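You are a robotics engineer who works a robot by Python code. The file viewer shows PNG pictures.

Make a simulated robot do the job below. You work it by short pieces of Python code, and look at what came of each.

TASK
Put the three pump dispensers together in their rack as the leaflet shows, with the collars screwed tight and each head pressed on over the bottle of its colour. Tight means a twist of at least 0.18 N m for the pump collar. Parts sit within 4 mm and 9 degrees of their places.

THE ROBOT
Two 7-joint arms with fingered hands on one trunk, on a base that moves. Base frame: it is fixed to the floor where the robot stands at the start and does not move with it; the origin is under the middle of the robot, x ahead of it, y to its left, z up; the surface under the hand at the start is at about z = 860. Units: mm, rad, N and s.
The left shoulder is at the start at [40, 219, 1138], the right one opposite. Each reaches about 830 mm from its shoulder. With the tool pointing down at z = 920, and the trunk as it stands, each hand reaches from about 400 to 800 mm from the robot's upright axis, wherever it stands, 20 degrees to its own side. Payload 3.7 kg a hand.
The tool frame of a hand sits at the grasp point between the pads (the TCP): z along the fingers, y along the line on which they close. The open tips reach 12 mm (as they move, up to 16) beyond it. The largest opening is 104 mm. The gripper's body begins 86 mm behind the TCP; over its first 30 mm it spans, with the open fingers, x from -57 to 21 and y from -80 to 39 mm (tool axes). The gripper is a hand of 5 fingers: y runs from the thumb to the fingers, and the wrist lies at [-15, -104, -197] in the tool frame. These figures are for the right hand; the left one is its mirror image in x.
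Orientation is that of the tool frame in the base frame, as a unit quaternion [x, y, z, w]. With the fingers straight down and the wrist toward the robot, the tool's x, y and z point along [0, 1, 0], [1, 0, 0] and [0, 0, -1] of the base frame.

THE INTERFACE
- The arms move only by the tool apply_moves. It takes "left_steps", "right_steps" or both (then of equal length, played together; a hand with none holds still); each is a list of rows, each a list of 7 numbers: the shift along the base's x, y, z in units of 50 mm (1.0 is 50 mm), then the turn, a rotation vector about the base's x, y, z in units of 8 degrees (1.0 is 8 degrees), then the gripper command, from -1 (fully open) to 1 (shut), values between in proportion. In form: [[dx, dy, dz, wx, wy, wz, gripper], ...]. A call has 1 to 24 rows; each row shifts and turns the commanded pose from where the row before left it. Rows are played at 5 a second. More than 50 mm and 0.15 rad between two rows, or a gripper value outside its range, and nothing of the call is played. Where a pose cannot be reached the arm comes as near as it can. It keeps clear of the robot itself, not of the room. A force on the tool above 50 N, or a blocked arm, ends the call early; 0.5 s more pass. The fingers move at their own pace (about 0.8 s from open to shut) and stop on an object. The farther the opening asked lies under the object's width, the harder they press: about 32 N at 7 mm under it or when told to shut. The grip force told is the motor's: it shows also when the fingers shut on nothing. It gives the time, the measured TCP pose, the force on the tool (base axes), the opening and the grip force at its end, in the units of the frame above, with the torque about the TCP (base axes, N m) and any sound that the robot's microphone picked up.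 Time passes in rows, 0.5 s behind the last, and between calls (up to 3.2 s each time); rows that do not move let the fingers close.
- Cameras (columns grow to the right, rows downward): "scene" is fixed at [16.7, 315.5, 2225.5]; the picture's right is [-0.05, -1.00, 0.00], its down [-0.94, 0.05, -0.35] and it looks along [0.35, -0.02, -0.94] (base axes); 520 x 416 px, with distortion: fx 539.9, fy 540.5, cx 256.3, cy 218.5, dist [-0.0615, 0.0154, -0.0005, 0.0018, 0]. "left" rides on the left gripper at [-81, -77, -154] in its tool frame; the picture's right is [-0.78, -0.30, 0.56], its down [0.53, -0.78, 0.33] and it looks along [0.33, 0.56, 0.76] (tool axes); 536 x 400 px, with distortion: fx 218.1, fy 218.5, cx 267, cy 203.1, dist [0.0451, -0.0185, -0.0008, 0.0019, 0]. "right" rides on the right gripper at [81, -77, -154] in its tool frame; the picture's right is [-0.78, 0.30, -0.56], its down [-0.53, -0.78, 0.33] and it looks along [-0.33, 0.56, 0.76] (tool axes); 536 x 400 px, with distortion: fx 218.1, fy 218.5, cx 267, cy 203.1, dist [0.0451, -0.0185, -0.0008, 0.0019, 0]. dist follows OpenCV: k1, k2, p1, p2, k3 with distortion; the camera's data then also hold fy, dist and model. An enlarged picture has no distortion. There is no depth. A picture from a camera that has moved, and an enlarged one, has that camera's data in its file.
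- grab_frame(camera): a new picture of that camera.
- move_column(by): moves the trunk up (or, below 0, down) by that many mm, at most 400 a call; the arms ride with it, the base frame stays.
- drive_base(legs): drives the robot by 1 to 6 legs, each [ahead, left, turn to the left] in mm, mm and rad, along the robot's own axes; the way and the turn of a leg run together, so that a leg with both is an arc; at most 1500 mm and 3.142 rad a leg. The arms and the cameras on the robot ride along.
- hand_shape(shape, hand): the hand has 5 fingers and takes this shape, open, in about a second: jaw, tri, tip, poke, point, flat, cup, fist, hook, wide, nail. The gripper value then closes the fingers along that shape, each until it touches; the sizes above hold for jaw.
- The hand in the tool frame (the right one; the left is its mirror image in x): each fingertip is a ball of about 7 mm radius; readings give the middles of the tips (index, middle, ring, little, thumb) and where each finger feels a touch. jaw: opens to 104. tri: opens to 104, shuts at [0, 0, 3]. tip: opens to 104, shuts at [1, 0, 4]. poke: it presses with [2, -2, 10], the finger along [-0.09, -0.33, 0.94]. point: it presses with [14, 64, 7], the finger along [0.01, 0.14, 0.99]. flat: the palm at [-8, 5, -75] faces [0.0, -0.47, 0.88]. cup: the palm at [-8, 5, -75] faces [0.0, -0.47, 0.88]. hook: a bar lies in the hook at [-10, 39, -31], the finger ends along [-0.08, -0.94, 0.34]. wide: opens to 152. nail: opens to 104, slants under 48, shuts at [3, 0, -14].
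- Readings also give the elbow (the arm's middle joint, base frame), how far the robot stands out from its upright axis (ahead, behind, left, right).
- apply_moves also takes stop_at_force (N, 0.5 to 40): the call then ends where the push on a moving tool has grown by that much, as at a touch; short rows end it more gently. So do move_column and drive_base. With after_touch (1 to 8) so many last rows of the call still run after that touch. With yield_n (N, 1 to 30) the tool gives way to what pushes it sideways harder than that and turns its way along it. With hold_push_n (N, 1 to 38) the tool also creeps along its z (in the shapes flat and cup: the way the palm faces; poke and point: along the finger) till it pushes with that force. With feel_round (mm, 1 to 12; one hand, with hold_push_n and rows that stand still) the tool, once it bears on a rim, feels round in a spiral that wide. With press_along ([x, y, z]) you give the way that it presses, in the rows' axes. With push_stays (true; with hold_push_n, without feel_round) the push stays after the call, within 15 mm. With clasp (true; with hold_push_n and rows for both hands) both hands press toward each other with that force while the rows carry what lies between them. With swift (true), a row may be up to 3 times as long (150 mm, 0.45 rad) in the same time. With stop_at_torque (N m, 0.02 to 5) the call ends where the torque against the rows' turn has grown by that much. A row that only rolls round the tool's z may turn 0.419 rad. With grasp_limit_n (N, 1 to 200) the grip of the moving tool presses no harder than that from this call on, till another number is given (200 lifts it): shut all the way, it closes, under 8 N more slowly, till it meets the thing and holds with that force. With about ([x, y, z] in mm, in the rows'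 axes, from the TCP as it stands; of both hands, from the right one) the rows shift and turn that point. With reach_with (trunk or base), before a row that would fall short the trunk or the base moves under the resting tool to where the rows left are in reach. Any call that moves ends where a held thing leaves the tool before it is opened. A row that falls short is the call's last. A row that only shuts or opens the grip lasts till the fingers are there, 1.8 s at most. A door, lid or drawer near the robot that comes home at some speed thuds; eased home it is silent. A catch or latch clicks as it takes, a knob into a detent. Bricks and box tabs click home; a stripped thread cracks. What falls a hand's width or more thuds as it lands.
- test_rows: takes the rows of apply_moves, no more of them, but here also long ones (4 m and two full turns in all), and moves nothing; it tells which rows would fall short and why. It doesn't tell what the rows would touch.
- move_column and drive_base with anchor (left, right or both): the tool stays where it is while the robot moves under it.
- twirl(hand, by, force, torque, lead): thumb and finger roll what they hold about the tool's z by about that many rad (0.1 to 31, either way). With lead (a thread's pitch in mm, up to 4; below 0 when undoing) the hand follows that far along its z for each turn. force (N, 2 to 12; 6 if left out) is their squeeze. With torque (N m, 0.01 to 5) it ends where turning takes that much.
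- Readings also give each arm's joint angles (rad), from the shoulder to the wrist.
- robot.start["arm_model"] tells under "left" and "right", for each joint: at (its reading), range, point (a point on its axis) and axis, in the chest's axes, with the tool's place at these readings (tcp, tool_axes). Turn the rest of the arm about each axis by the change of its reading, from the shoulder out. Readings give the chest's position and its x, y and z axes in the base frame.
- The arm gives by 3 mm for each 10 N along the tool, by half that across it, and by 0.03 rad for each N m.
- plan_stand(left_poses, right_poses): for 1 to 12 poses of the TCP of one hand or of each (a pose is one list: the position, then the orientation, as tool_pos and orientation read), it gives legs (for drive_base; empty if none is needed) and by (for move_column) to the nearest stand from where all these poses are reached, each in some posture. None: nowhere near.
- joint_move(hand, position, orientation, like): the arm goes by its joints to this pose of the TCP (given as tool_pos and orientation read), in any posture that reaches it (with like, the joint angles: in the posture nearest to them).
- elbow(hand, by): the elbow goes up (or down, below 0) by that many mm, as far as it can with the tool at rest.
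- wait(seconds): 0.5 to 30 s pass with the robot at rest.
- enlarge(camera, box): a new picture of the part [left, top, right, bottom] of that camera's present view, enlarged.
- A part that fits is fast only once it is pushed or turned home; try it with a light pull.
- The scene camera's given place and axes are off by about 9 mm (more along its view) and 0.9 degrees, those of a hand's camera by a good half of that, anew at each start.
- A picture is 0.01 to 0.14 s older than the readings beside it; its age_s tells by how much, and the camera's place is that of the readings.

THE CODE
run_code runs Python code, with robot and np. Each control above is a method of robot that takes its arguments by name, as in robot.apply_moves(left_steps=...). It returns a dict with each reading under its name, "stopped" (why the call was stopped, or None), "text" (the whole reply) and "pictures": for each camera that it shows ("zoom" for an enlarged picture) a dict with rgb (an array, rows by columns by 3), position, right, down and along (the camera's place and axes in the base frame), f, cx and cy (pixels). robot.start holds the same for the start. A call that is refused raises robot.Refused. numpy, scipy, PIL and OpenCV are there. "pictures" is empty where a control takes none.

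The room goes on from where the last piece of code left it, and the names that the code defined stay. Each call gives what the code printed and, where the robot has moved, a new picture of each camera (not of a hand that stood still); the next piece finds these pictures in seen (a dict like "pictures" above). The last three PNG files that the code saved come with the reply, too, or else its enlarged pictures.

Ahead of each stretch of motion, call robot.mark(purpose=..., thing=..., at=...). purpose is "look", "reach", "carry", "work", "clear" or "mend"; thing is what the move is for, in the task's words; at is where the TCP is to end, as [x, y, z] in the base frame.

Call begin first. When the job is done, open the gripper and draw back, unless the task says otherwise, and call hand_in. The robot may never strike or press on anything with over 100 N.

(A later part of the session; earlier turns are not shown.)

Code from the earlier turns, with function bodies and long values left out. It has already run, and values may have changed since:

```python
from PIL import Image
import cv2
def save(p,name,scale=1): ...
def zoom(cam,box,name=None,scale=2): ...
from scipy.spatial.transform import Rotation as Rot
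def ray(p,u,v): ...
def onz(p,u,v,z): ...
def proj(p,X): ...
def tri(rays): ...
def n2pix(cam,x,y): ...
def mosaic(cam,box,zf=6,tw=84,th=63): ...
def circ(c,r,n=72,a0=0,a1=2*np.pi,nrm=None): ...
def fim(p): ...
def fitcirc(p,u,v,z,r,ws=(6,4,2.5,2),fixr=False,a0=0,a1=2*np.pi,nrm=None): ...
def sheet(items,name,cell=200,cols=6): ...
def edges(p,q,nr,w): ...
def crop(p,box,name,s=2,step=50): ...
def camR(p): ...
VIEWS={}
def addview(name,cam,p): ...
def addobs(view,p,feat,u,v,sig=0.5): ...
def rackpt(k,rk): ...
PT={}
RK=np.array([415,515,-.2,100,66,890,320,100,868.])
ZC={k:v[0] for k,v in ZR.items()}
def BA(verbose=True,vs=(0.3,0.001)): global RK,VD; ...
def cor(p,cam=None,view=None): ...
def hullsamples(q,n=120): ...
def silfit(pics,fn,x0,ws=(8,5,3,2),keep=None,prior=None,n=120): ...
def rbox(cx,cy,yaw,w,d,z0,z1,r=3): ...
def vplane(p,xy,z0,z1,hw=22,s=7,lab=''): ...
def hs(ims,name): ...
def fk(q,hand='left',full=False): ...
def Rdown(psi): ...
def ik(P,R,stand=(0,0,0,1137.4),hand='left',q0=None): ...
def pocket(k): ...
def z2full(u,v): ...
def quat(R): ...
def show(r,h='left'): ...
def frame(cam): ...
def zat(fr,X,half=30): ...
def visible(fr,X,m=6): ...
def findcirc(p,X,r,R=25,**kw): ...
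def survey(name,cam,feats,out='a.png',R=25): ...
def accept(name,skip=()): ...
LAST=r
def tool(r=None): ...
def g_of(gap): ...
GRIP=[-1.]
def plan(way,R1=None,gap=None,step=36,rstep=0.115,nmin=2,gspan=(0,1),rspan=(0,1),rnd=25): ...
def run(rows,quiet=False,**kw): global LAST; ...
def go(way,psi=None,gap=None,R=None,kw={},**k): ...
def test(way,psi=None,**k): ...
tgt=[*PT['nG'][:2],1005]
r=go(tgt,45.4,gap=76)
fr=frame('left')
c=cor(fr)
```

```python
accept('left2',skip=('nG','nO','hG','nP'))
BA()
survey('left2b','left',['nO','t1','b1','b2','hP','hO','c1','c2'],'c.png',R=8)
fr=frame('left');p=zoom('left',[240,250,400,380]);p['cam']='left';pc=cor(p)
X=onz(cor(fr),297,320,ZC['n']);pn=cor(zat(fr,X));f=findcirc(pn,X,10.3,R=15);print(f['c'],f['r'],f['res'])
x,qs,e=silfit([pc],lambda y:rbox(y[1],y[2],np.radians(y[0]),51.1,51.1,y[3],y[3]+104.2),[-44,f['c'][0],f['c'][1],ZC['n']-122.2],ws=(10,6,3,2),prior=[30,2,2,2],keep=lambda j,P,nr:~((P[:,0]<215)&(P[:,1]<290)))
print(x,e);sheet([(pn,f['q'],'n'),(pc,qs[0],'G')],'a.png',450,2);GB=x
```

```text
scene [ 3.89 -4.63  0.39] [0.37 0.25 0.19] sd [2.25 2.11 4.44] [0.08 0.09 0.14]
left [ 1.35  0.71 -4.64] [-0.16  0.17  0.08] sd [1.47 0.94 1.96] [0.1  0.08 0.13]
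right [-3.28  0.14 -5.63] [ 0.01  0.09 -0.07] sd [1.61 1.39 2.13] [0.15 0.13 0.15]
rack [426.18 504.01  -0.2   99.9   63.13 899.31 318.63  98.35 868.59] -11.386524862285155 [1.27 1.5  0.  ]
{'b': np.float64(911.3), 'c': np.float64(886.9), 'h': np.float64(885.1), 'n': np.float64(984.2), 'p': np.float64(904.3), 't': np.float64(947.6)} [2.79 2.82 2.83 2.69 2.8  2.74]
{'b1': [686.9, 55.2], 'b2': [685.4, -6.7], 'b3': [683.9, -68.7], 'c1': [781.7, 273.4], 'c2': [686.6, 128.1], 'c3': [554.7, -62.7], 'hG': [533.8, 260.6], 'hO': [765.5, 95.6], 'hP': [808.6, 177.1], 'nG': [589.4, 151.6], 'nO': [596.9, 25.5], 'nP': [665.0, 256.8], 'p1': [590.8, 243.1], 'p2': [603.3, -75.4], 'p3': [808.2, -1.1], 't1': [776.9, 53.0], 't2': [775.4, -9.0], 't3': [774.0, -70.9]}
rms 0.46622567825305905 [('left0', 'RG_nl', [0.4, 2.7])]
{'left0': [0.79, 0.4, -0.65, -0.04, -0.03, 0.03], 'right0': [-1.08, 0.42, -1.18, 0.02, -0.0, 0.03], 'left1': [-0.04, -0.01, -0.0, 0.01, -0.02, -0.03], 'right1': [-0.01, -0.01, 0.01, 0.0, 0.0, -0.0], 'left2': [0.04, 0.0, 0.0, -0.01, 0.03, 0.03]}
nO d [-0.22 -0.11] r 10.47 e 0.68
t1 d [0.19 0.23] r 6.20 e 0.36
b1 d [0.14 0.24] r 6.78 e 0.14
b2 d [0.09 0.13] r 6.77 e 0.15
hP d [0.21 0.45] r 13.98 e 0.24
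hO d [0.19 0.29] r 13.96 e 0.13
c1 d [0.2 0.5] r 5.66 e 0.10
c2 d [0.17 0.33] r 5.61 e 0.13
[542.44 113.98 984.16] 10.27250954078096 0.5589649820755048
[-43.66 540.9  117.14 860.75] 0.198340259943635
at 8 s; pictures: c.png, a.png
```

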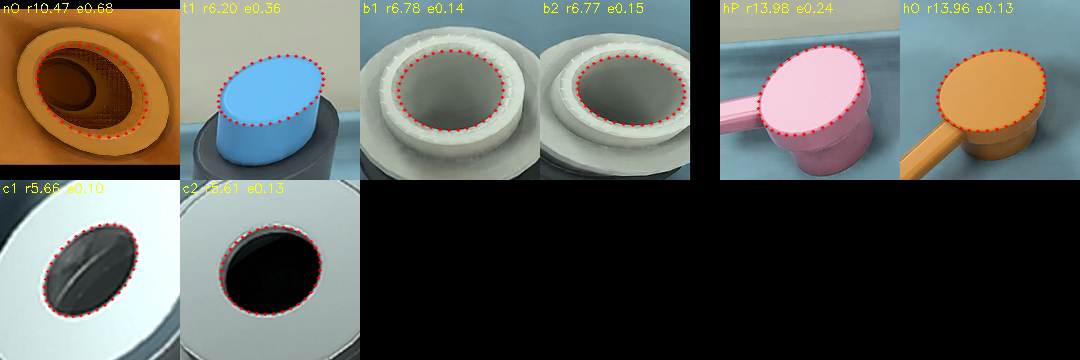

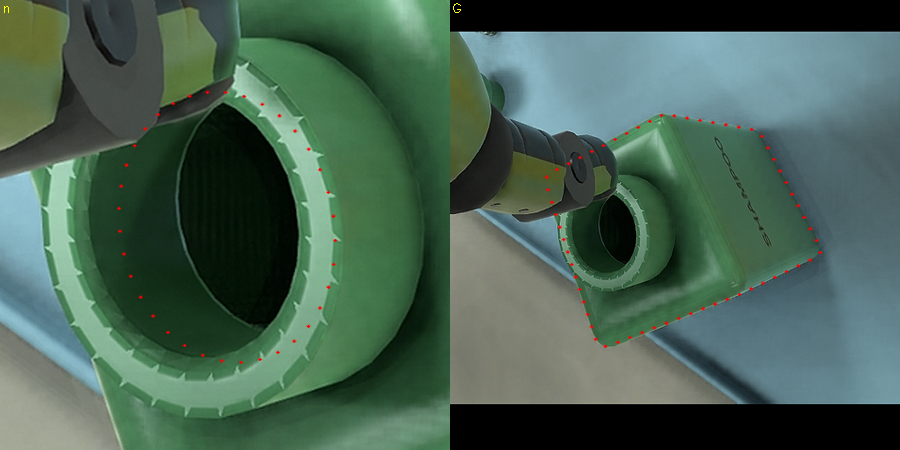

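```python
def rows_between(A,pa,B,pb):
    return [*((np.array(B)-A)/50).tolist(),0,0,float((pb-pa)/8),GRIP[0]]
def testseq(seq):
    P,R=tool();ps=np.degrees(np.arctan2(R[1,1],R[0,1]));rows=[]
    for B,pb in seq: rows.append(rows_between(P,ps,B,pb));P=np.array(B,float);ps=pb
    print(robot.test_rows(left_steps=rows)['text'])
testseq([((541,117,1007),46.3),((541,117,953),46.3),((541,117,1040),46.3),((450,330,1030),60),((*pocket('G'),1005),78.6),((*pocket('G'),960),78.6)])
print(ik((541,117,953),Rdown(46.3),(68,-98,-14.7,1222),q0=LAST['left_joint angles']))
print(ik((541,117,1040),Rdown(46.3),(68,-98,-14.7,1222),q0=LAST['left_joint angles']))
```

```text
every row is in reach
left fingertips at the last pose, as now bent (base frame): [[463.0, 642.0, 956.0], [445.0, 646.0, 956.0], [420.0, 598.0, 1015.0], [409.0, 599.0, 1022.0], [436.0, 555.0, 957.0]]
(array([ 1.51,  1.11, -1.78,  2.21,  0.87, -1.76,  2.18]), np.float64(0.02734293773394191), np.float64(0.24935906872588087))
(array([ 1.92,  1.11, -1.92,  2.24,  1.13, -1.81,  2.13]), np.float64(0.02787893668964296), np.float64(0.2000436440593769))
at 8 s; pictures: scene
```

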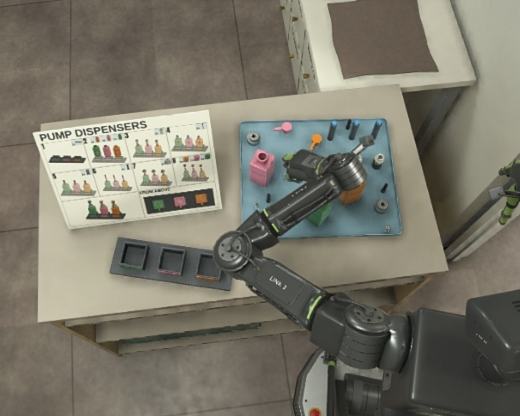

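```python
robot.mark(purpose='reach',thing='green bottle',at=[541,117,953])
r=go([540.9,117.1,1002],46.3)
def totool(X,r=None):
    P,R=tool(r);return (np.array(X)-P)@R
def fitbottle(xy,yaw,z0=None,name='a.png',ws=(12,8,5,3,2)):
    z0=ZC['n']-122.4 if z0 is None else z0
    fr=frame('left');c=cor(fr);q=proj(c,rbox(*xy,np.radians(yaw),51.1,51.1,z0,z0+122));lo=q.min(0)-10;hi=q.max(0)+10
    p=zoom('left',[max(lo[0],0),max(lo[1],0),min(hi[0],536),min(hi[1],400)]);p['cam']='left';pc=cor(p)
    x,qs,e=silfit([pc],lambda y:rbox(y[1],y[2],np.radians(y[0]),51.1,51.1,y[3],y[3]+104.2),[yaw,*xy,z0],ws=ws,prior=[30,3,3,.3])
    X=np.array([x[1],x[2],z0+122.4]);pn=cor(zat(fr,X,36));f=findcirc(pn,X,14.4,R=15)
    print('box',x,e,'rim',f['c'],f['r'],f['res']);sheet([(pn,f['q'],'n'),(pc,qs[0],'box')],name,450,2);return x,f
x,f=fitbottle((540.9,117.1),-43.7)
survey('left3','left',['nP','t1','b1','b2','hP','hO','c1','c2','p1','hG'],'b.png',R=10)
```

```text
t 9.3 stop: None P [ 540.6  114.2 1003.6] psi 46.3 zax [0.003, 0.003, -1.0] F [-0.9, 0.3, -0.1] M [-0.03, 0.04, 0.01] gap 75.2 grip 0.0
   q [1.21, 1.101, -1.227, 2.246, 0.867, -2.018, 2.004] elbow [376.2, 327.9, 1171.1]
    ["left joints allow a turn about the tool's z of: [4.887, -0.873]"]
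box [-41.94 542.73 117.7  860.06] 0.25684433407549634 rim [542.81 117.29 984.16] 14.468504965412647 0.15647537226676944
nP d [ 1.16 -0.62] r 10.08 e 0.19
t1 d [0.77 0.15] r 6.20 e 0.37
b1 d [1.2  0.16] r 6.75 e 0.08
b2 d [1.17 0.34] r 6.74 e 0.12
hP d [ 1.03 -0.01] r 13.87 e 0.27
hO d [1.11 0.16] r 13.91 e 0.14
c1 d [ 0.99 -0.49] r 5.59 e 0.14
c2 d [1.35 0.16] r 5.67 e 0.18
p1 d [-1.29  1.24] r 4.88 e 0.35
hG d [ 2.   -0.04] r 13.85 e 0.14
at 9 s; pictures: scene, left, a.png, b.png
```

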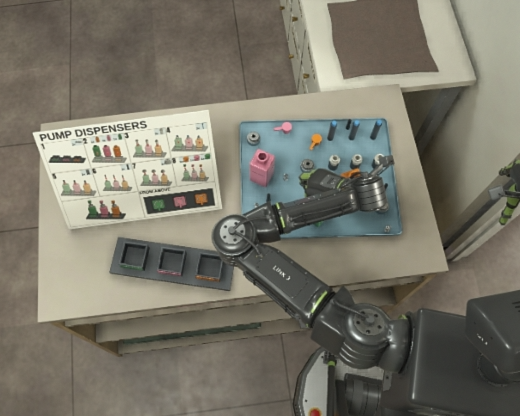

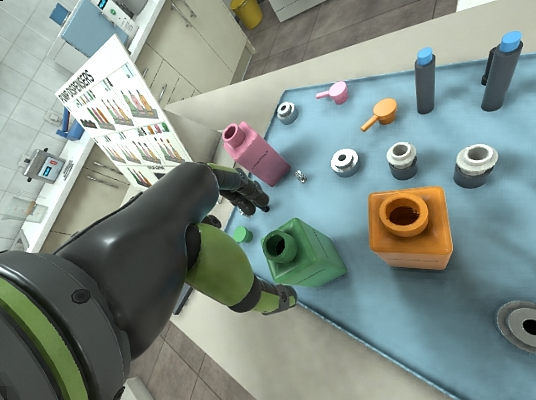

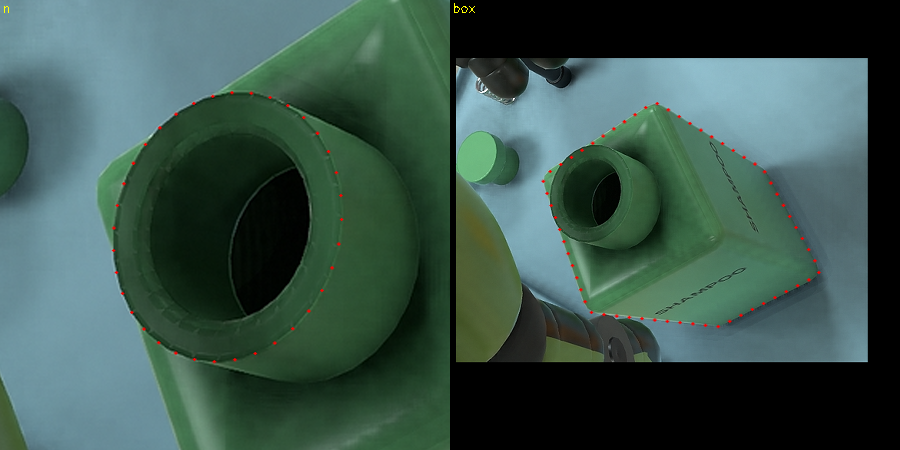

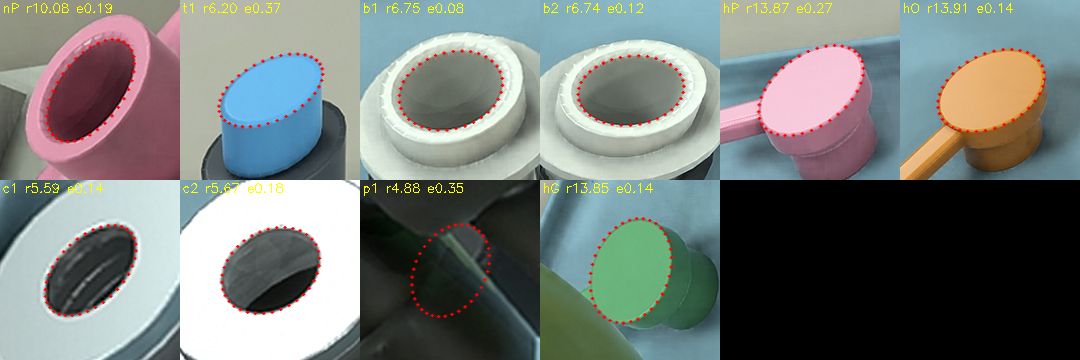

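```python
accept('left3',skip=('p1',))
r=robot.elbow(hand='left',by=70);LAST=r;show(r)
r=go([542.8,117.4,953],47.5,step=22)
r=run([[0,0,0,0,0,0,g_of(40)]]*2,grasp_limit_n=14);print(r['left_fingertips']);print([l for l in r['text'].split('\n') if l.startswith('left')])
```

```text
t 10.8 stop: None P [ 540.9  115.  1001.8] psi 46.2 zax [-0.003, 0.003, -1.0] F [-0.2, 0.2, -1.8] M [-0.01, -0.07, 0.0] gap 75.2 grip 0.2
   q [1.635, 1.119, -1.754, 2.241, 0.983, -1.831, 2.147] elbow [379.7, 334.2, 1234.5]
t 12.1 stop: None P [542.4 117.3 952.1] psi 47.8 zax [0.002, -0.001, -1.0] F [0.3, 0.5, 0.9] M [-0.01, 0.05, -0.02] gap 75.2 grip 0.1
   q [1.496, 1.1, -1.78, 2.201, 0.862, -1.766, 2.217] elbow [383.6, 325.3, 1209.7]
    ["left joints allow a turn about the tool's z of: [4.887, -0.873]"]
t 13.6 stop: None P [542.4 117.5 952.2] psi 47.7 zax [0.002, -0.001, -1.0] F [-0.3, 0.2, -0.3] M [0.01, -0.01, 0.0] gap 44.7 grip 14.2
   q [1.497, 1.101, -1.78, 2.203, 0.86, -1.766, 2.215] elbow [384.2, 323.5, 1214.2]
    ["left joints allow a turn about the tool's z of: [4.887, -0.873]"]
    ['left_touch: [[-9.2, 23.9, 4.2], [8.0, 24.7, 4.1], -, -, [0.3, -27.2, 3.3]]']
[[-9.1, 28.4, 4.1], [8.1, 29.7, 3.3], [24.6, -6.6, -61.5], [36.3, -8.3, -66.8], [-0.1, -33.0, 3.7]]
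['left_tool_pos: [542.4, 117.5, 952.2]', 'left_orientation: [0.361, 0.933, 0.0, 0.001]', 'left_contact_force: [-0.3, 0.2, -0.3]', 'left_mean force: [0.09, 0.03, 0.04]', 'left_moment: [0.01, -0.01, 0.0]', 'left_finger_gap: 44.7', 'left_gripper_force: 14.2', 'left_shape: tri', 'left_fingertips: [[-9.1, 28.4, 4.1], [8.1, 29.7, 3.3], [24.6, -6.6, -61.5], [36.3, -8.3, -66.8], [-0.1, -33.0, 3.7]]', 'left_touch: [[-9.2, 23.9, 4.2], [8.0, 24.7, 4.1], -, -, [0.3, -27.2, 3.3]]', 'left_joint angles: [1.497, 1.101, -1.78, 2.203, 0.86, -1.766, 2.215]', 'left_elbow: [384.2, 323.5, 1214.2]', "left joints allow a turn about the tool's z of: [4.887, -0.873]"]
at 14 s; pictures: scene, left
```

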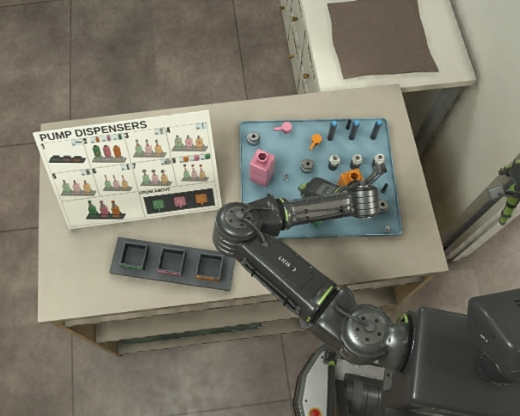

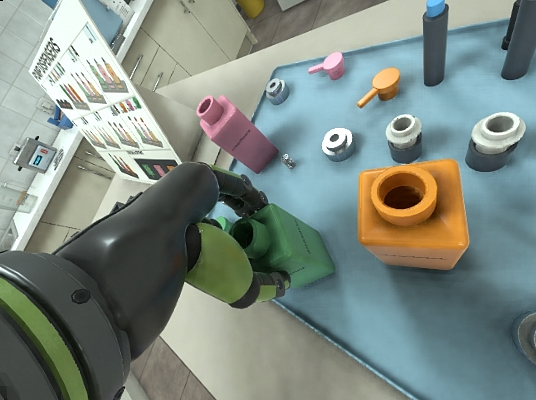

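```python
survey('left4','left',['t1','b1','b2','hP','hO','c1','c2'],'b.png',R=10);accept('left4');BA()
robot.mark(purpose='carry',thing='green bottle',at=[*pocket('G').round().tolist(),960])
pg=pocket('G');print(pg)
r=go([[542,117,1020],[470,380,1022],[pg[0],pg[1]+1,1020],[pg[0],pg[1]+1,1003]],78.6,rnd=[40,100,14],rspan=(.1,.9))
```

```text
b1 d [0.06 0.42] r 6.77 e 0.10
b2 d [0.08 0.36] r 6.77 e 0.13
hP d [0.23 0.74] r 13.95 e 0.36
hO d [0.28 0.6 ] r 13.95 e 0.12
c1 d [0.11 0.68] r 5.58 e 0.15
c2 d [0.15 0.57] r 5.73 e 0.16
scene [ 3.41 -5.79  2.15] [0.32 0.26 0.14] sd [2.15 1.87 3.7 ] [0.07 0.08 0.14]
left [ 0.57  0.92 -4.78] [-0.22  0.15  0.04] sd [1.42 0.91 1.92] [0.09 0.07 0.11]
right [-4.07 -0.55 -6.03] [ 0.03  0.09 -0.1 ] sd [1.56 1.24 2.05] [0.14 0.13 0.14]
rack [425.98 503.86  -0.2   99.69  63.01 900.04 318.03  98.18 869.31] -11.346073891112564 [1.22 1.22 0.  ]
{'b': np.float64(912.0), 'c': np.float64(887.7), 'h': np.float64(886.0), 'n': np.float64(984.7), 'p': np.float64(905.1), 't': np.float64(948.2)} [2.6  2.62 2.63 2.55 2.62 2.58]
{'b1': [686.5, 56.0], 'b2': [685.2, -5.8], 'b3': [683.7, -67.7], 'c1': [780.8, 273.9], 'c2': [686.1, 128.9], 'c3': [554.6, -61.8], 'hG': [533.5, 261.0], 'hO': [764.9, 96.5], 'hP': [807.7, 177.8], 'nG': [589.2, 152.2], 'nO': [596.8, 26.3], 'nP': [664.5, 257.3], 'p1': [590.4, 243.5], 'p2': [603.2, -74.4], 'p3': [807.5, 0.0], 't1': [776.4, 53.9], 't2': [775.0, -7.9], 't3': [773.6, -69.8]}
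rms 0.49518415012034633 [('left0', 'RG_nl', [0.4, 2.8])]
{'left0': [1.12, 0.18, -0.43, -0.02, 0.0, 0.04], 'right0': [-0.36, 0.37, -1.0, 0.0, -0.04, 0.02], 'left1': [0.07, 0.04, 0.15, 0.01, 0.01, -0.02], 'right1': [-0.04, -0.02, 0.01, 0.0, 0.0, -0.0], 'left2': [0.09, -0.27, 0.33, 0.0, 0.02, 0.02], 'left3': [-0.4, 0.63, -0.67, -0.03, -0.04, -0.01], 'left4': [0.22, -0.4, 0.18, 0.01, 0.03, 0.01]}
[445.59 601.61]
t 17.6 stop: None P [ 445.9  603.8 1003.6] psi 78.5 zax [-0.002, 0.0, -1.0] F [-0.2, 0.2, 0.4] M [-0.04, 0.01, -0.02] gap 44.7 grip 14.0
   q [1.635, 1.997, -1.655, 1.524, 0.935, -1.302, 1.248] elbow [126.4, 418.4, 1212.1]
    ["left joints allow a turn about the tool's z of: [1.92, -1.571]"]
    ['left_touch: [[-8.6, 24.9, 4.3], [8.6, 24.6, 3.5], -, -, [-0.2, -27.6, 3.2]]']
at 18 s; pictures: scene, left, b.png
```

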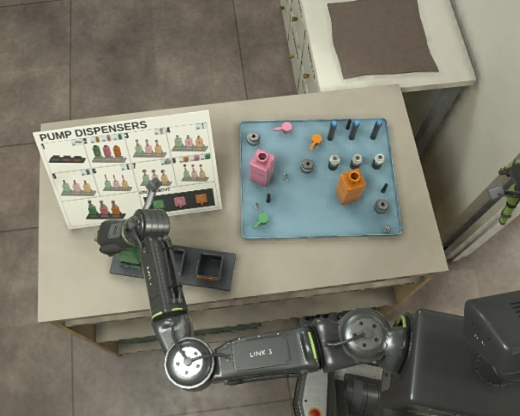

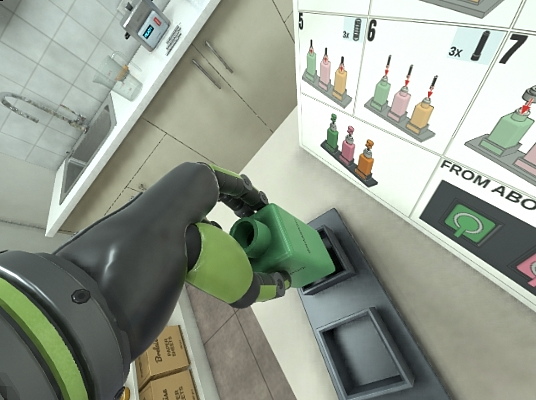

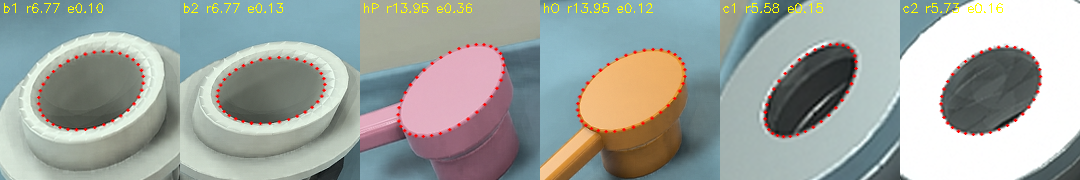

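```python
def overlay(p,polys,name,s=2):
    im=cv2.resize(p['rgb'],None,fx=s,fy=s,interpolation=cv2.INTER_CUBIC)
    for i,X in enumerate(polys):
        q=proj(p,X) if X.shape[1]==3 else X
        for a in q: cv2.circle(im,tuple(np.round(((a+.5)*s-.5)*8).astype(int)),10,[(255,0,0),(255,255,0),(0,255,255),(255,0,255)][i%4],-1,cv2.LINE_AA,3)
    Image.fromarray(im).save(name)
def rim(k,rk,n=12,w=None):
    rk=np.array(rk,float)
    if w:rk[4]=w
    C=[rackpt('R'+k+'_'+c,rk) for c in('fl','fr','nr','nl')];P=[];T=[]
    for a,b in zip(C,C[1:]+C[:1]):
        for t in np.linspace(.06,.94,n):P.append(a+(b-a)*t);T.append((b-a)/np.linalg.norm(b-a))
    return np.array(P),np.array(T)
def zl(box):
    p=zoom('left',box);p['cam']='left';return p
pa=zl([250,190,400,310]);pb=zl([290,280,450,400])
def inhand(fnlocal,r=None):
    P,R=tool(r);return fnlocal@R.T+P
def bottle_local(y): # x,y,yaw,rx,ry, in tool frame (z down)
    return Rot.from_euler('xy',y[3:5],degrees=True).apply(rbox(0,0,np.radians(y[2]),51.1,51.1,-13,91.2))+[y[0],y[1],0]
hq=hullsamples(proj(cor(pa),inhand(bottle_local([0,-1.45,0,0,0]))))[0]
overlay(cor(pa),[rim('G',RK)[0],hq,rim('B',RK,30)[0]],'a.png');overlay(cor(pb),[rim('P',RK)[0],rim('O',RK)[0],rim('B',RK,30)[0]],'b.png')
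```

```text
at 18 s; pictures: a.png, b.png
```

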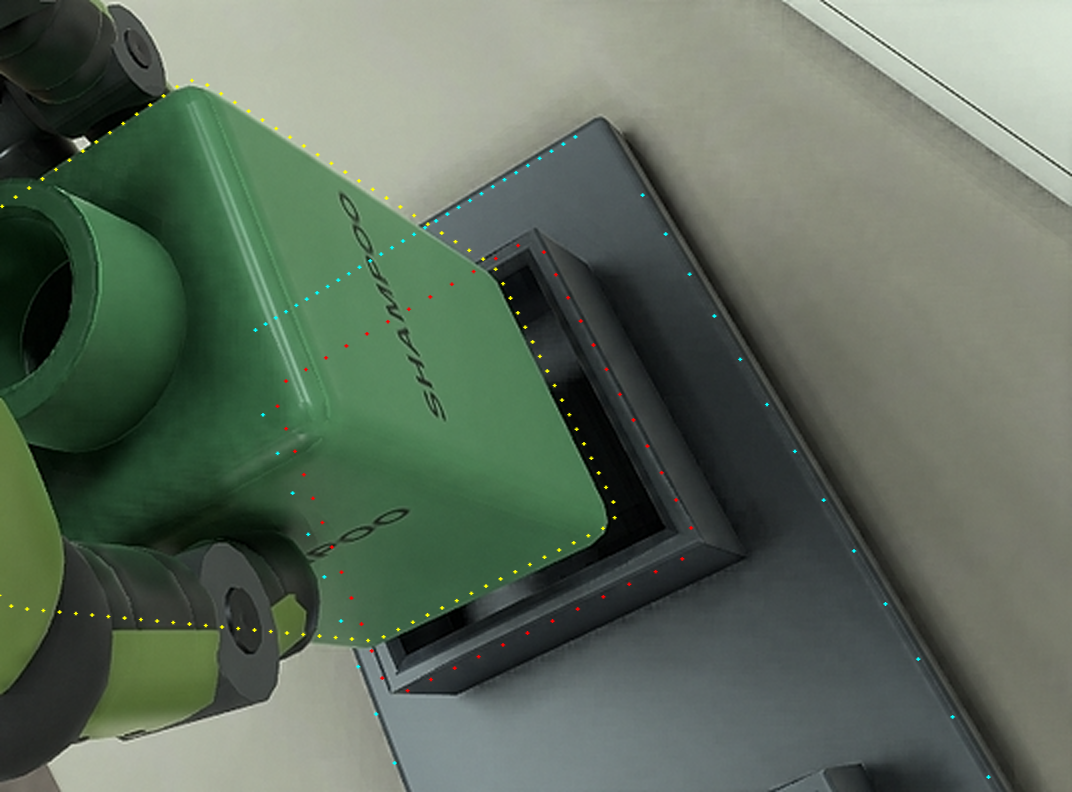

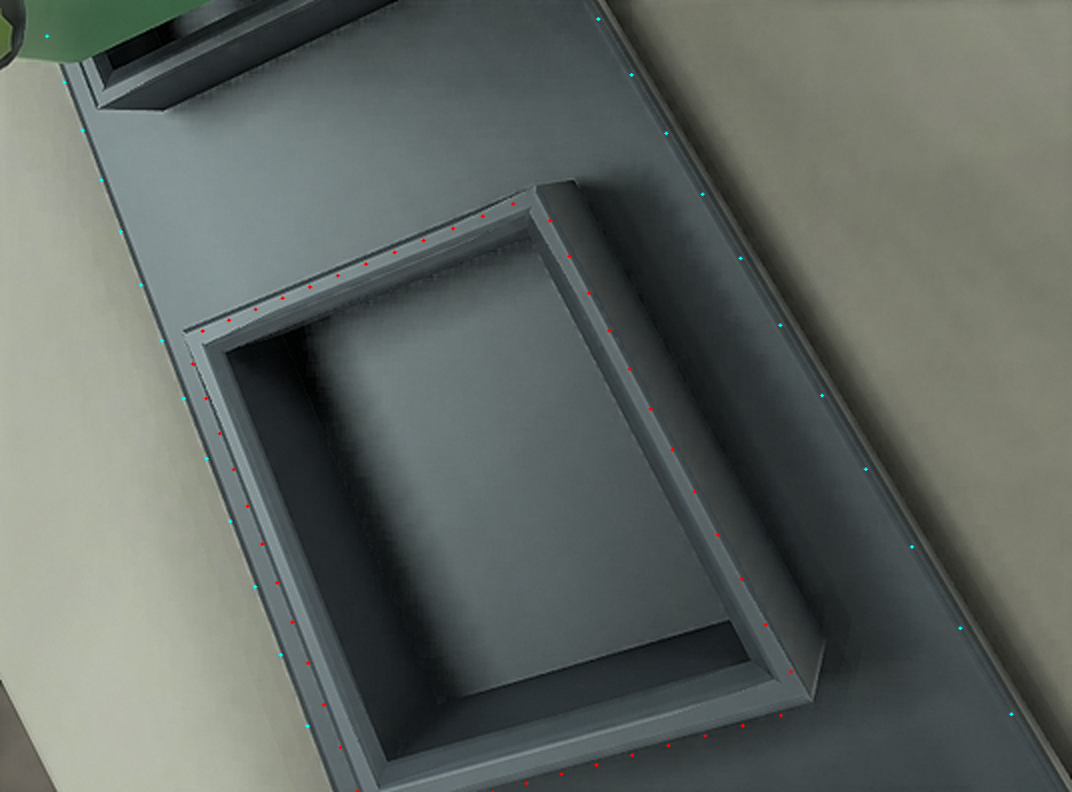

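```python
addview('left5','left',pa)
h=lambda u:(u+.5)/2-.5
for k,(u,v) in dict(RG_fl=(535,228),RG_fr=(705,540),RG_nr=(390,693)).items():addobs('left5',pa,k,h(u),h(v),.6)
for k,(u,v) in dict(RP_fl=(535,186),RP_fr=(812,701),RP_nl=(184,332)).items():addobs('left5',pb,k,h(u),h(v),.6)
BA(vs=(0.5,0.0015))
pc=cor(pa,view='left5');Pt,Rt=tool()
kp=lambda j,P,nr:(P[:,0]>100)&~((P[:,0]<165)&(P[:,1]>250))
x,qs,e=silfit([cor(pa)],lambda y:inhand(bottle_local(y)),[0,-1.45,0,0,0],keep=kp,prior=[3,1,1,1,1],ws=(8,5,3,2));print(x,e)
bc=inhand(Rot.from_euler('xy',x[3:5],degrees=True).apply([[0,0,91.2]])+[x[0],x[1],0])[0];print('bottle bottom',bc,'pocket',pocket('G'),VD['left5'])
overlay(cor(pa),[rim('G',RK)[0],qs[0]],'a.png')
```

```text
scene [ 2.86 -5.74  0.91] [0.33 0.27 0.24] sd [1.85 1.84 2.89] [0.07 0.07 0.08]
left [ 0.73  1.04 -4.59] [-0.16  0.17  0.12] sd [1.47 0.97 1.98] [0.08 0.07 0.08]
right [-4.06 -0.19 -6.13] [-0.03  0.11 -0.03] sd [1.6 1.3 2.1] [0.15 0.14 0.15]
rack [426.57 504.62  -0.2   99.83  63.15 899.97 318.39  98.27 869.24] -11.4423816661115 [0.75 0.78 0.  ]
{'b': np.float64(911.4), 'c': np.float64(887.1), 'h': np.float64(885.4), 'n': np.float64(984.4), 'p': np.float64(904.6), 't': np.float64(947.7)} [2.58 2.6  2.6  2.56 2.61 2.58]
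{'b1': [686.8, 55.8], 'b2': [685.3, -6.1], 'b3': [683.7, -68.0], 'c1': [781.6, 273.8], 'c2': [686.5, 128.8], 'c3': [554.5, -61.9], 'hG': [533.9, 261.3], 'hO': [765.4, 96.2], 'hP': [808.4, 177.6], 'nG': [589.5, 152.2], 'nO': [596.9, 26.2], 'nP': [665.1, 257.4], 'p1': [590.9, 243.7], 'p2': [603.1, -74.7], 'p3': [807.9, -0.5], 't1': [776.8, 53.6], 't2': [775.2, -8.4], 't3': [773.7, -70.3]}
rms 0.5088258704972551 [('left0', 'RG_nl', [0.3, 2.8])]
{'left0': [0.58, 0.1, -0.47, -0.04, -0.01, 0.05], 'right0': [-0.77, 0.06, -1.04, 0.01, -0.03, 0.03], 'left1': [-0.01, 0.04, 0.05, 0.01, 0.0, -0.02], 'right1': [-0.11, -0.01, -0.03, -0.0, 0.01, -0.0], 'left2': [0.15, -0.46, 0.28, -0.0, 0.03, 0.03], 'left3': [-0.51, 0.72, -0.76, -0.02, -0.02, -0.02], 'left4': [0.3, -0.47, 0.17, 0.0, 0.02, 0.02], 'left5': [0.07, 0.2, 0.23, -0.01, -0.02, -0.0]}
[ 1.18 -1.4   0.63  0.38  0.21] 0.0
bottle bottom [443.84 602.15 912.41] pocket [446.38 602.47] [ 0.07  0.2   0.23 -0.   -0.   -0.  ]
at 18 s; pictures: a.png
```

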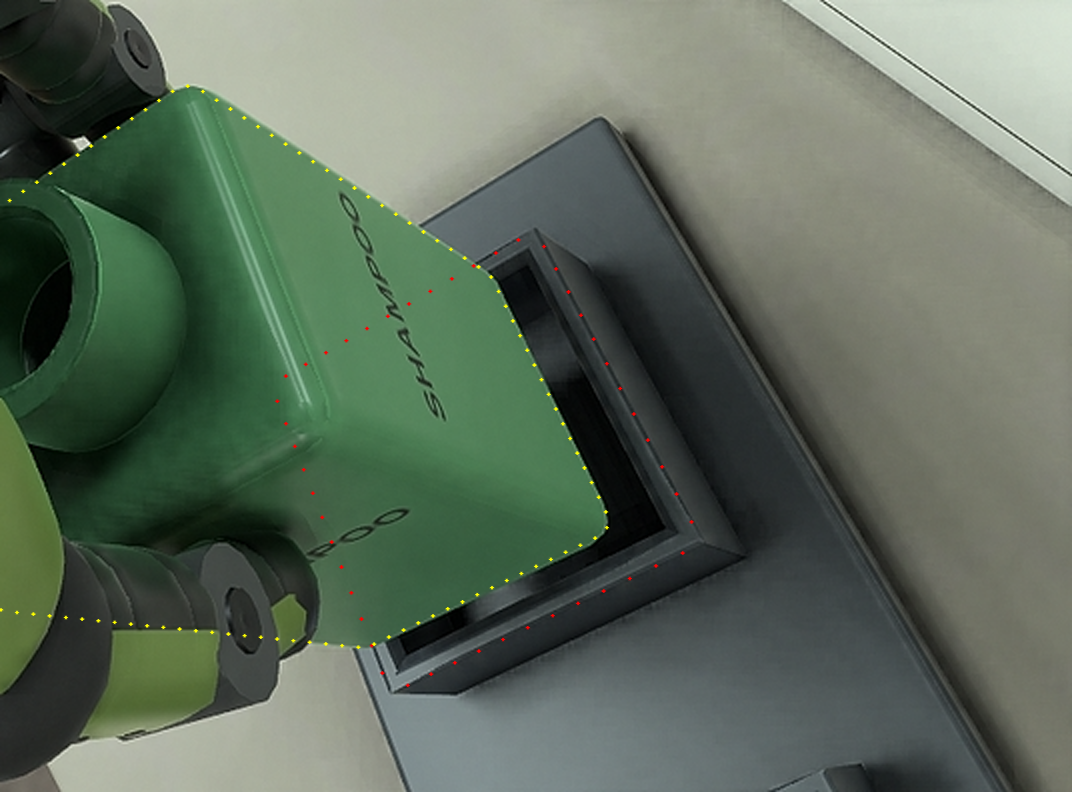

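```python
P,R=tool()
r=go([P+[2.5,.6,-7],P+[2.5,.6,-48]],79.1,step=6,rnd=3,rspan=(0,.2),kw=dict(stop_at_force=5))
```

```text
t 20.6 stop: stopped in row 11 (left hand): the force on the tool changed by as much as was asked; the commanded pose now lies on the row's line, as far along as the tool got P [448.1 603.1 960.3] psi 78.9 zax [0.002, -0.0, -1.0] F [-1.2, 1.2, 2.3] M [0.02, 0.04, 0.02] gap 45.2 grip 14.6
   q [1.653, 1.972, -1.808, 1.491, 0.915, -1.192, 1.339] elbow [134.5, 419.0, 1209.2]
    ["left joints allow a turn about the tool's z of: [1.92, -1.571]", "stopped in row 11 (left hand): the force on the tool changed by as much as was asked; the commanded pose now lies on the row's line, as far along as the tool got"]
    ['left_touch: [[-9.5, 24.2, 3.2], [9.7, 24.5, 4.0], -, -, [-0.4, -28.8, 3.4]]']
at 21 s; pictures: scene, left
```

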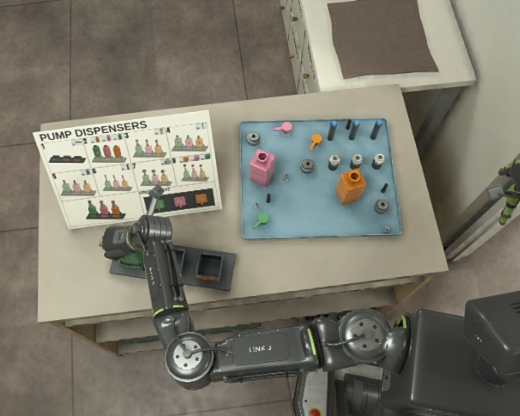

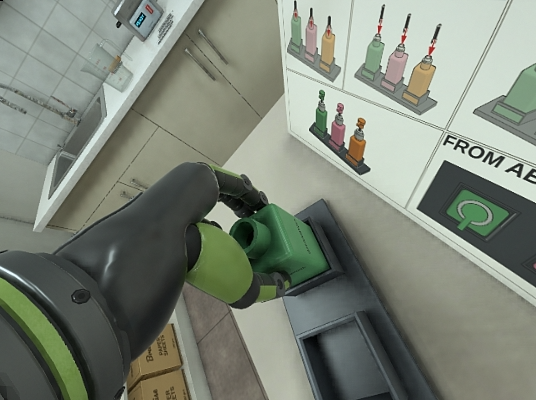

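```python
def show(r,h='left'):
    R=Rot.from_quat(r[h+'_orientation']).as_matrix();psi=np.degrees(np.arctan2(R[1,1],R[0,1]))
    print('t',r['time'],'P',np.array(r[h+'_tool_pos']),'psi %.1f'%psi,'zax',R[:2,2].round(3).tolist(),'F',r[h+'_contact_force'],'M',r[h+'_moment'],'gap',r[h+'_finger_gap'],'grip',r[h+'_gripper_force'])
    print('   q',r[h+'_joint angles'],'elbow',r[h+'_elbow'],'touch',r.get('left_touch'))
    ex=[l for l in r['text'].split('\n') if not l.startswith(('left_','right_','time','trunk','robot x','stands out','chest','at ','left joints'))]
    if ex:print('   ',ex)
def gripto(gap,n=1,**kw): return run([[0,0,0,0,0,0,g_of(gap)]]*n,**kw)
survey('scene2','scene',['nP','nO','hG'],'c.png',R=10)
robot.mark(purpose='clear',thing='green bottle',at=[448,603,1015])
gripto(74)
robot.mark(purpose='reach',thing='pink bottle',at=[665,257,953])
P,R=tool();way=[P+[0,0,62],[*PT['nP'][:2],1022],[*PT['nP'][:2],1003]]
test(way,61,rnd=[18,18],rspan=(.15,.9))
r=go(way,61,rnd=[18,18],rspan=(.15,.9))
x,f=fitbottle(PT['nP'][:2],-29)
```

```text
nP d [0.03 0.11] r 10.22 e 0.12
nO d [0.24 0.06] r 10.23 e 0.13
hG d [ 0.13 -0.22] r 13.76 e 0.18
t 22.1 P [446.8 603.8 959.6] psi 78.9 zax [0.002, -0.0] F [0.0, 1.0, -0.3] M [-0.01, 0.02, 0.01] gap 75.7 grip 0.0
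   q [1.653, 1.972, -1.808, 1.492, 0.915, -1.19, 1.339] elbow [133.1, 418.4, 1207.9] touch None
16 every row is in reach
left fingertips at the last pose, as now bent (base frame): [[696.0, 291.0, 998.0], [680.0, 300.0, 998.0], [641.0, 263.0, 1059.0], [631.0, 267.0, 1064.0], [645.0, 217.0, 999.0]]
t 25.8 P [ 664.7  257.3 1002.6] psi 61.2 zax [0.0, 0.002] F [0.7, -0.2, -0.9] M [-0.03, 0.01, 0.02] gap 75.7 grip 0.0
   q [1.491, 1.19, -1.569, 1.641, 0.901, -1.637, 1.777] elbow [364.0, 346.3, 1222.3] touch None
box [-28.76 663.63 257.6  859.81] 0.5124133966488238 rim [663.89 256.78 984.4 ] 14.49809410006701 0.20438755610605694
at 26 s; pictures: scene, left, c.png, a.png
```

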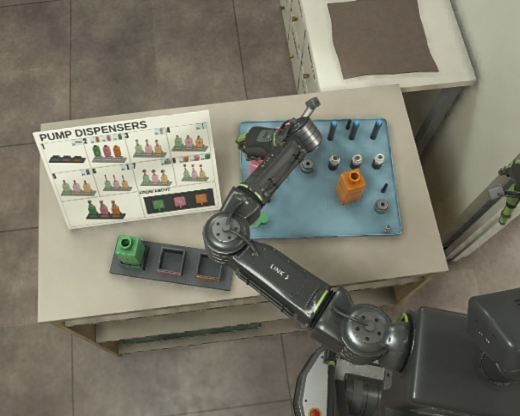

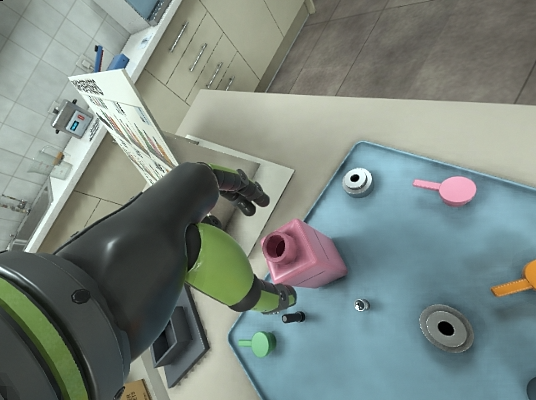

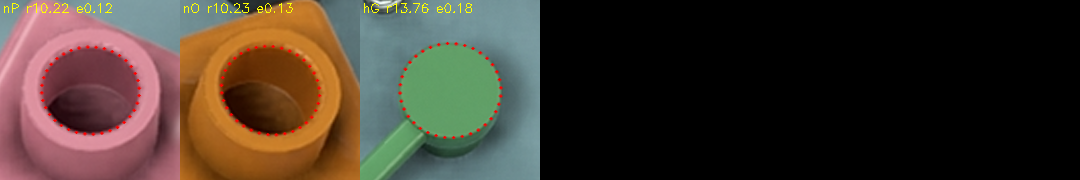

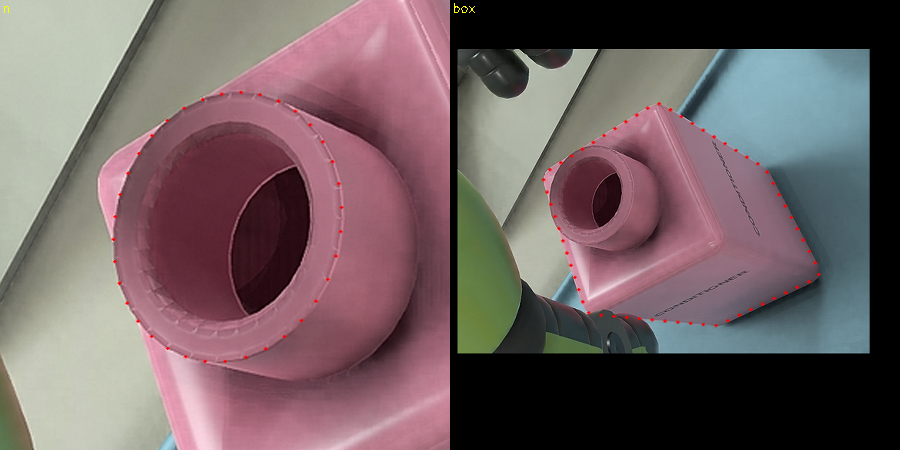

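```python
survey('left6','left',['hP','c1','c2','p1','hG'],'b.png',R=12);accept('left6')
survey('scene3','scene',['nO'],'c.png',R=10)
def yv(psi): return np.array([np.cos(np.radians(psi)),np.sin(np.radians(psi)),0])
r=go(np.array([663.8,257.1,953])+1.3*yv(61.2),61.2,step=22)
r=gripto(40,2)
PICKZ=tool()[0][2]
robot.mark(purpose='carry',thing='pink bottle',at=[*pocket('P').round().tolist(),961])
P,R=tool();pg=np.r_[pocket('P'),0]+1.4*yv(78.6)
r=go([P+[0,0,68],pg+[0,0,1022],pg+[0,0,1003]],78.6,rnd=[22,14],rspan=(.1,.9))
```

```text
hP d [-0.97 -1.26] r 13.91 e 0.26
c1 d [-0.96 -1.28] r 5.60 e 0.08
c2 d [-1.07 -1.08] r 5.53 e 0.14
p1 d [-0.92 -1.02] r 4.70 e 0.09
hG d [-1.08 -1.27] r 13.62 e 0.33
nO d [0.24 0.04] r 10.23 e 0.14
t 27.0 P [667.8 258.6 952.9] psi 61.0 zax [0.0, 0.0] F [-0.8, 0.1, -0.5] M [0.06, 0.03, 0.0] gap 75.7 grip 0.0
   q [1.379, 1.173, -1.56, 1.613, 0.852, -1.555, 1.829] elbow [364.3, 339.8, 1202.4] touch None
t 28.5 P [667.7 258.4 953.2] psi 61.0 zax [0.0, 0.0] F [-1.2, 0.2, -0.4] M [0.0, -0.01, 0.02] gap 45.1 grip 13.8
   q [1.379, 1.173, -1.56, 1.613, 0.853, -1.557, 1.829] elbow [364.3, 339.8, 1202.4] touch [[-9.4, 25.0, 3.3], [8.5, 23.5, 4.8], None, None, [0.5, -28.2, 3.5]]
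t 31.7 P [ 426.   507.5 1002.8] psi 78.9 zax [-0.0, -0.002] F [0.8, -0.7, -0.4] M [0.0, 0.04, -0.01] gap 44.9 grip 14.0
   q [1.463, 2.087, -1.574, 1.934, 0.934, -1.426, 1.564] elbow [96.8, 415.2, 1234.9] touch [[-9.2, 25.7, 3.7], [9.3, 24.6, 3.7], None, None, [0.0, -27.3, 3.1]]
at 32 s; pictures: scene, left, b.png, c.png
```

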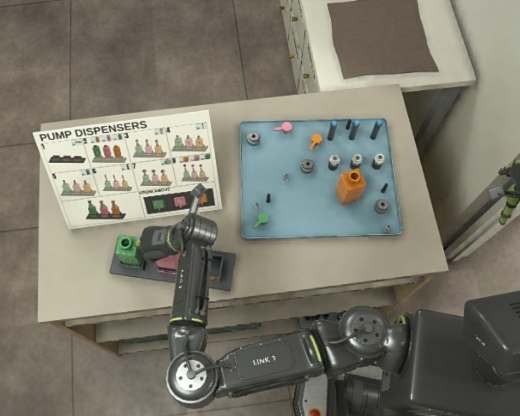

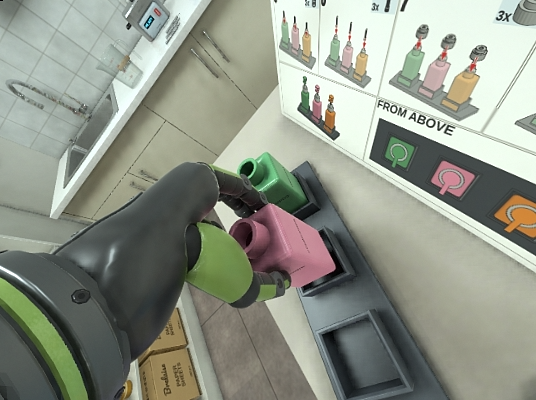

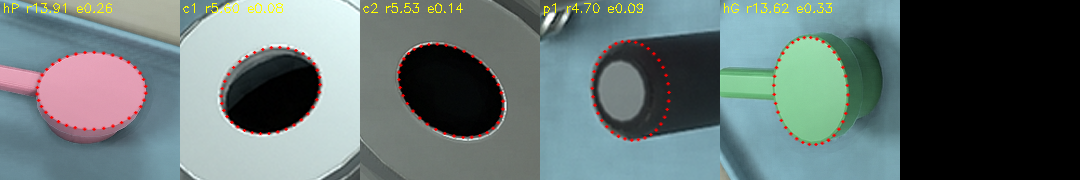

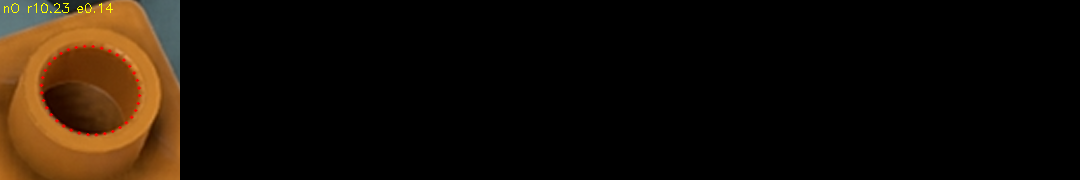

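```python
pa=zl([250,190,400,310]);pb=zl([290,280,450,400])
def bottlefit(pa,zb):
    def bl(y): return Rot.from_euler('xy',y[3:5],degrees=True).apply(rbox(0,0,np.radians(y[2]),51.1,51.1,zb-104.2,zb))+[y[0],y[1],0]
    x,qs,e=silfit([cor(pa)],lambda y:inhand(bl(y)),[0,-1.45,0,0,0],keep=kp,prior=[3,1,1,1,1],ws=(14,8,5,3,2))
    bc=inhand(Rot.from_euler('xy',x[3:5],degrees=True).apply([[0,0,zb]])+[x[0],x[1],0])[0];print('in hand',x,'bottom',bc);return x,qs,bc
x,qs,bc=bottlefit(pa,92)
overlay(cor(pa),[rim('P',RK)[0],qs[0],rim('B',RK,30)[0]],'a.png');overlay(cor(pb),[rim('P',RK)[0],rim('O',RK)[0],rim('B',RK,30)[0]],'b.png')
```

```text
in hand [ 1.28 -1.73  0.51  0.04 -0.37] bottom [424.96 505.69 910.81]
at 32 s; pictures: a.png, b.png
```

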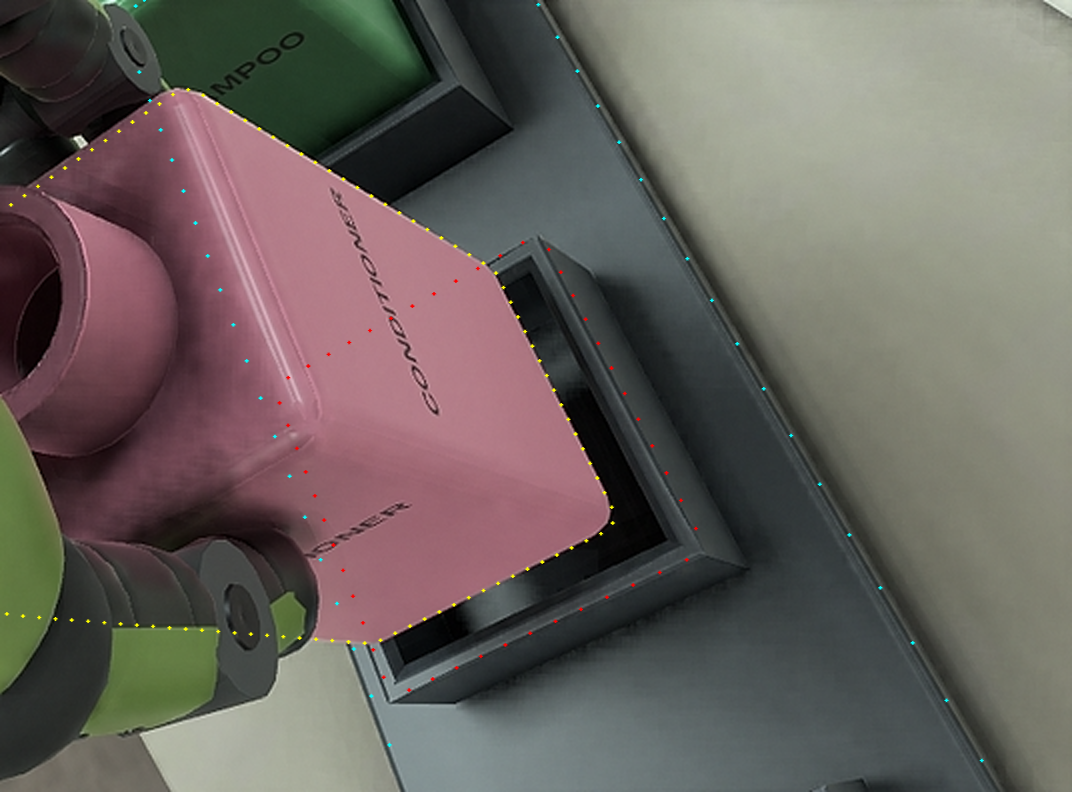

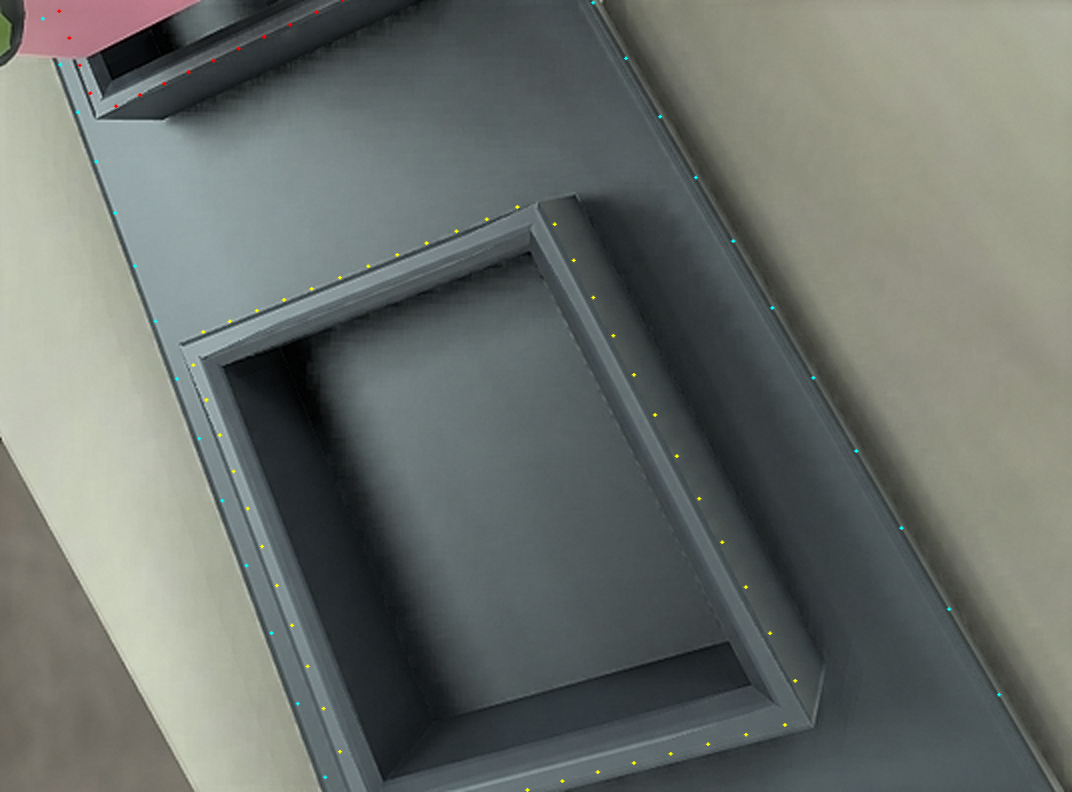

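```python
addview('left7','left',pa)
cs={}
for k,(u,v) in dict(RP_fl=(538,236),RP_fr=(706,553),RP_nr=(388,701)).items():addobs('left7',pa,k,h(u),h(v),.6);cs[k]=onz(cor(pa),h(u),h(v),RK[5])-rackpt(k,RK)
for k,(u,v) in dict(RO_fl=(538,203),RO_fr=(813,726),RO_nl=(180,345)).items():addobs('left7',pb,k,h(u),h(v),.6);cs[k]=onz(cor(pb),h(u),h(v),RK[5])-rackpt(k,RK)
print(cs);off=np.mean(list(cs.values()),0)
d=np.r_[pocket('P'),0]+off-bc;d[2]=0;print(d)
P,R=tool()
r=go([P+d+[0,0,-7],P+d+[0,0,-47]],79.1,step=6,rnd=3,rspan=(0,.2),kw=dict(stop_at_force=5))
```

```text
{'RP_fl': array([-0.7 , -0.38,  0.  ]), 'RP_fr': array([-0.45, -0.33,  0.  ]), 'RP_nr': array([-0.84, -0.1 ,  0.  ]), 'RO_fl': array([-0.81, -0.43,  0.  ]), 'RO_fr': array([-0.79, -0.66,  0.  ]), 'RO_nl': array([-1.02, -0.39,  0.  ])}
[ 0.84 -1.45  0.  ]
t 34.5 P [427.  503.7 960.7] psi 78.9 zax [0.0, 0.0] F [0.3, 0.8, 0.3] M [0.03, 0.02, 0.0] gap 45.4 grip 13.5
   q [1.436, 2.058, -1.698, 1.922, 0.874, -1.326, 1.669] elbow [108.4, 414.3, 1233.6] touch [[-10.1, 25.5, 4.1], [8.0, 25.0, 5.1], None, None, [-0.2, -26.8, 2.5]]
    ["stopped in row 10 (left hand): the force on the tool changed by as much as was asked; the commanded pose now lies on the row's line, as far along as the tool got"]
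at 35 s; pictures: scene, left
```

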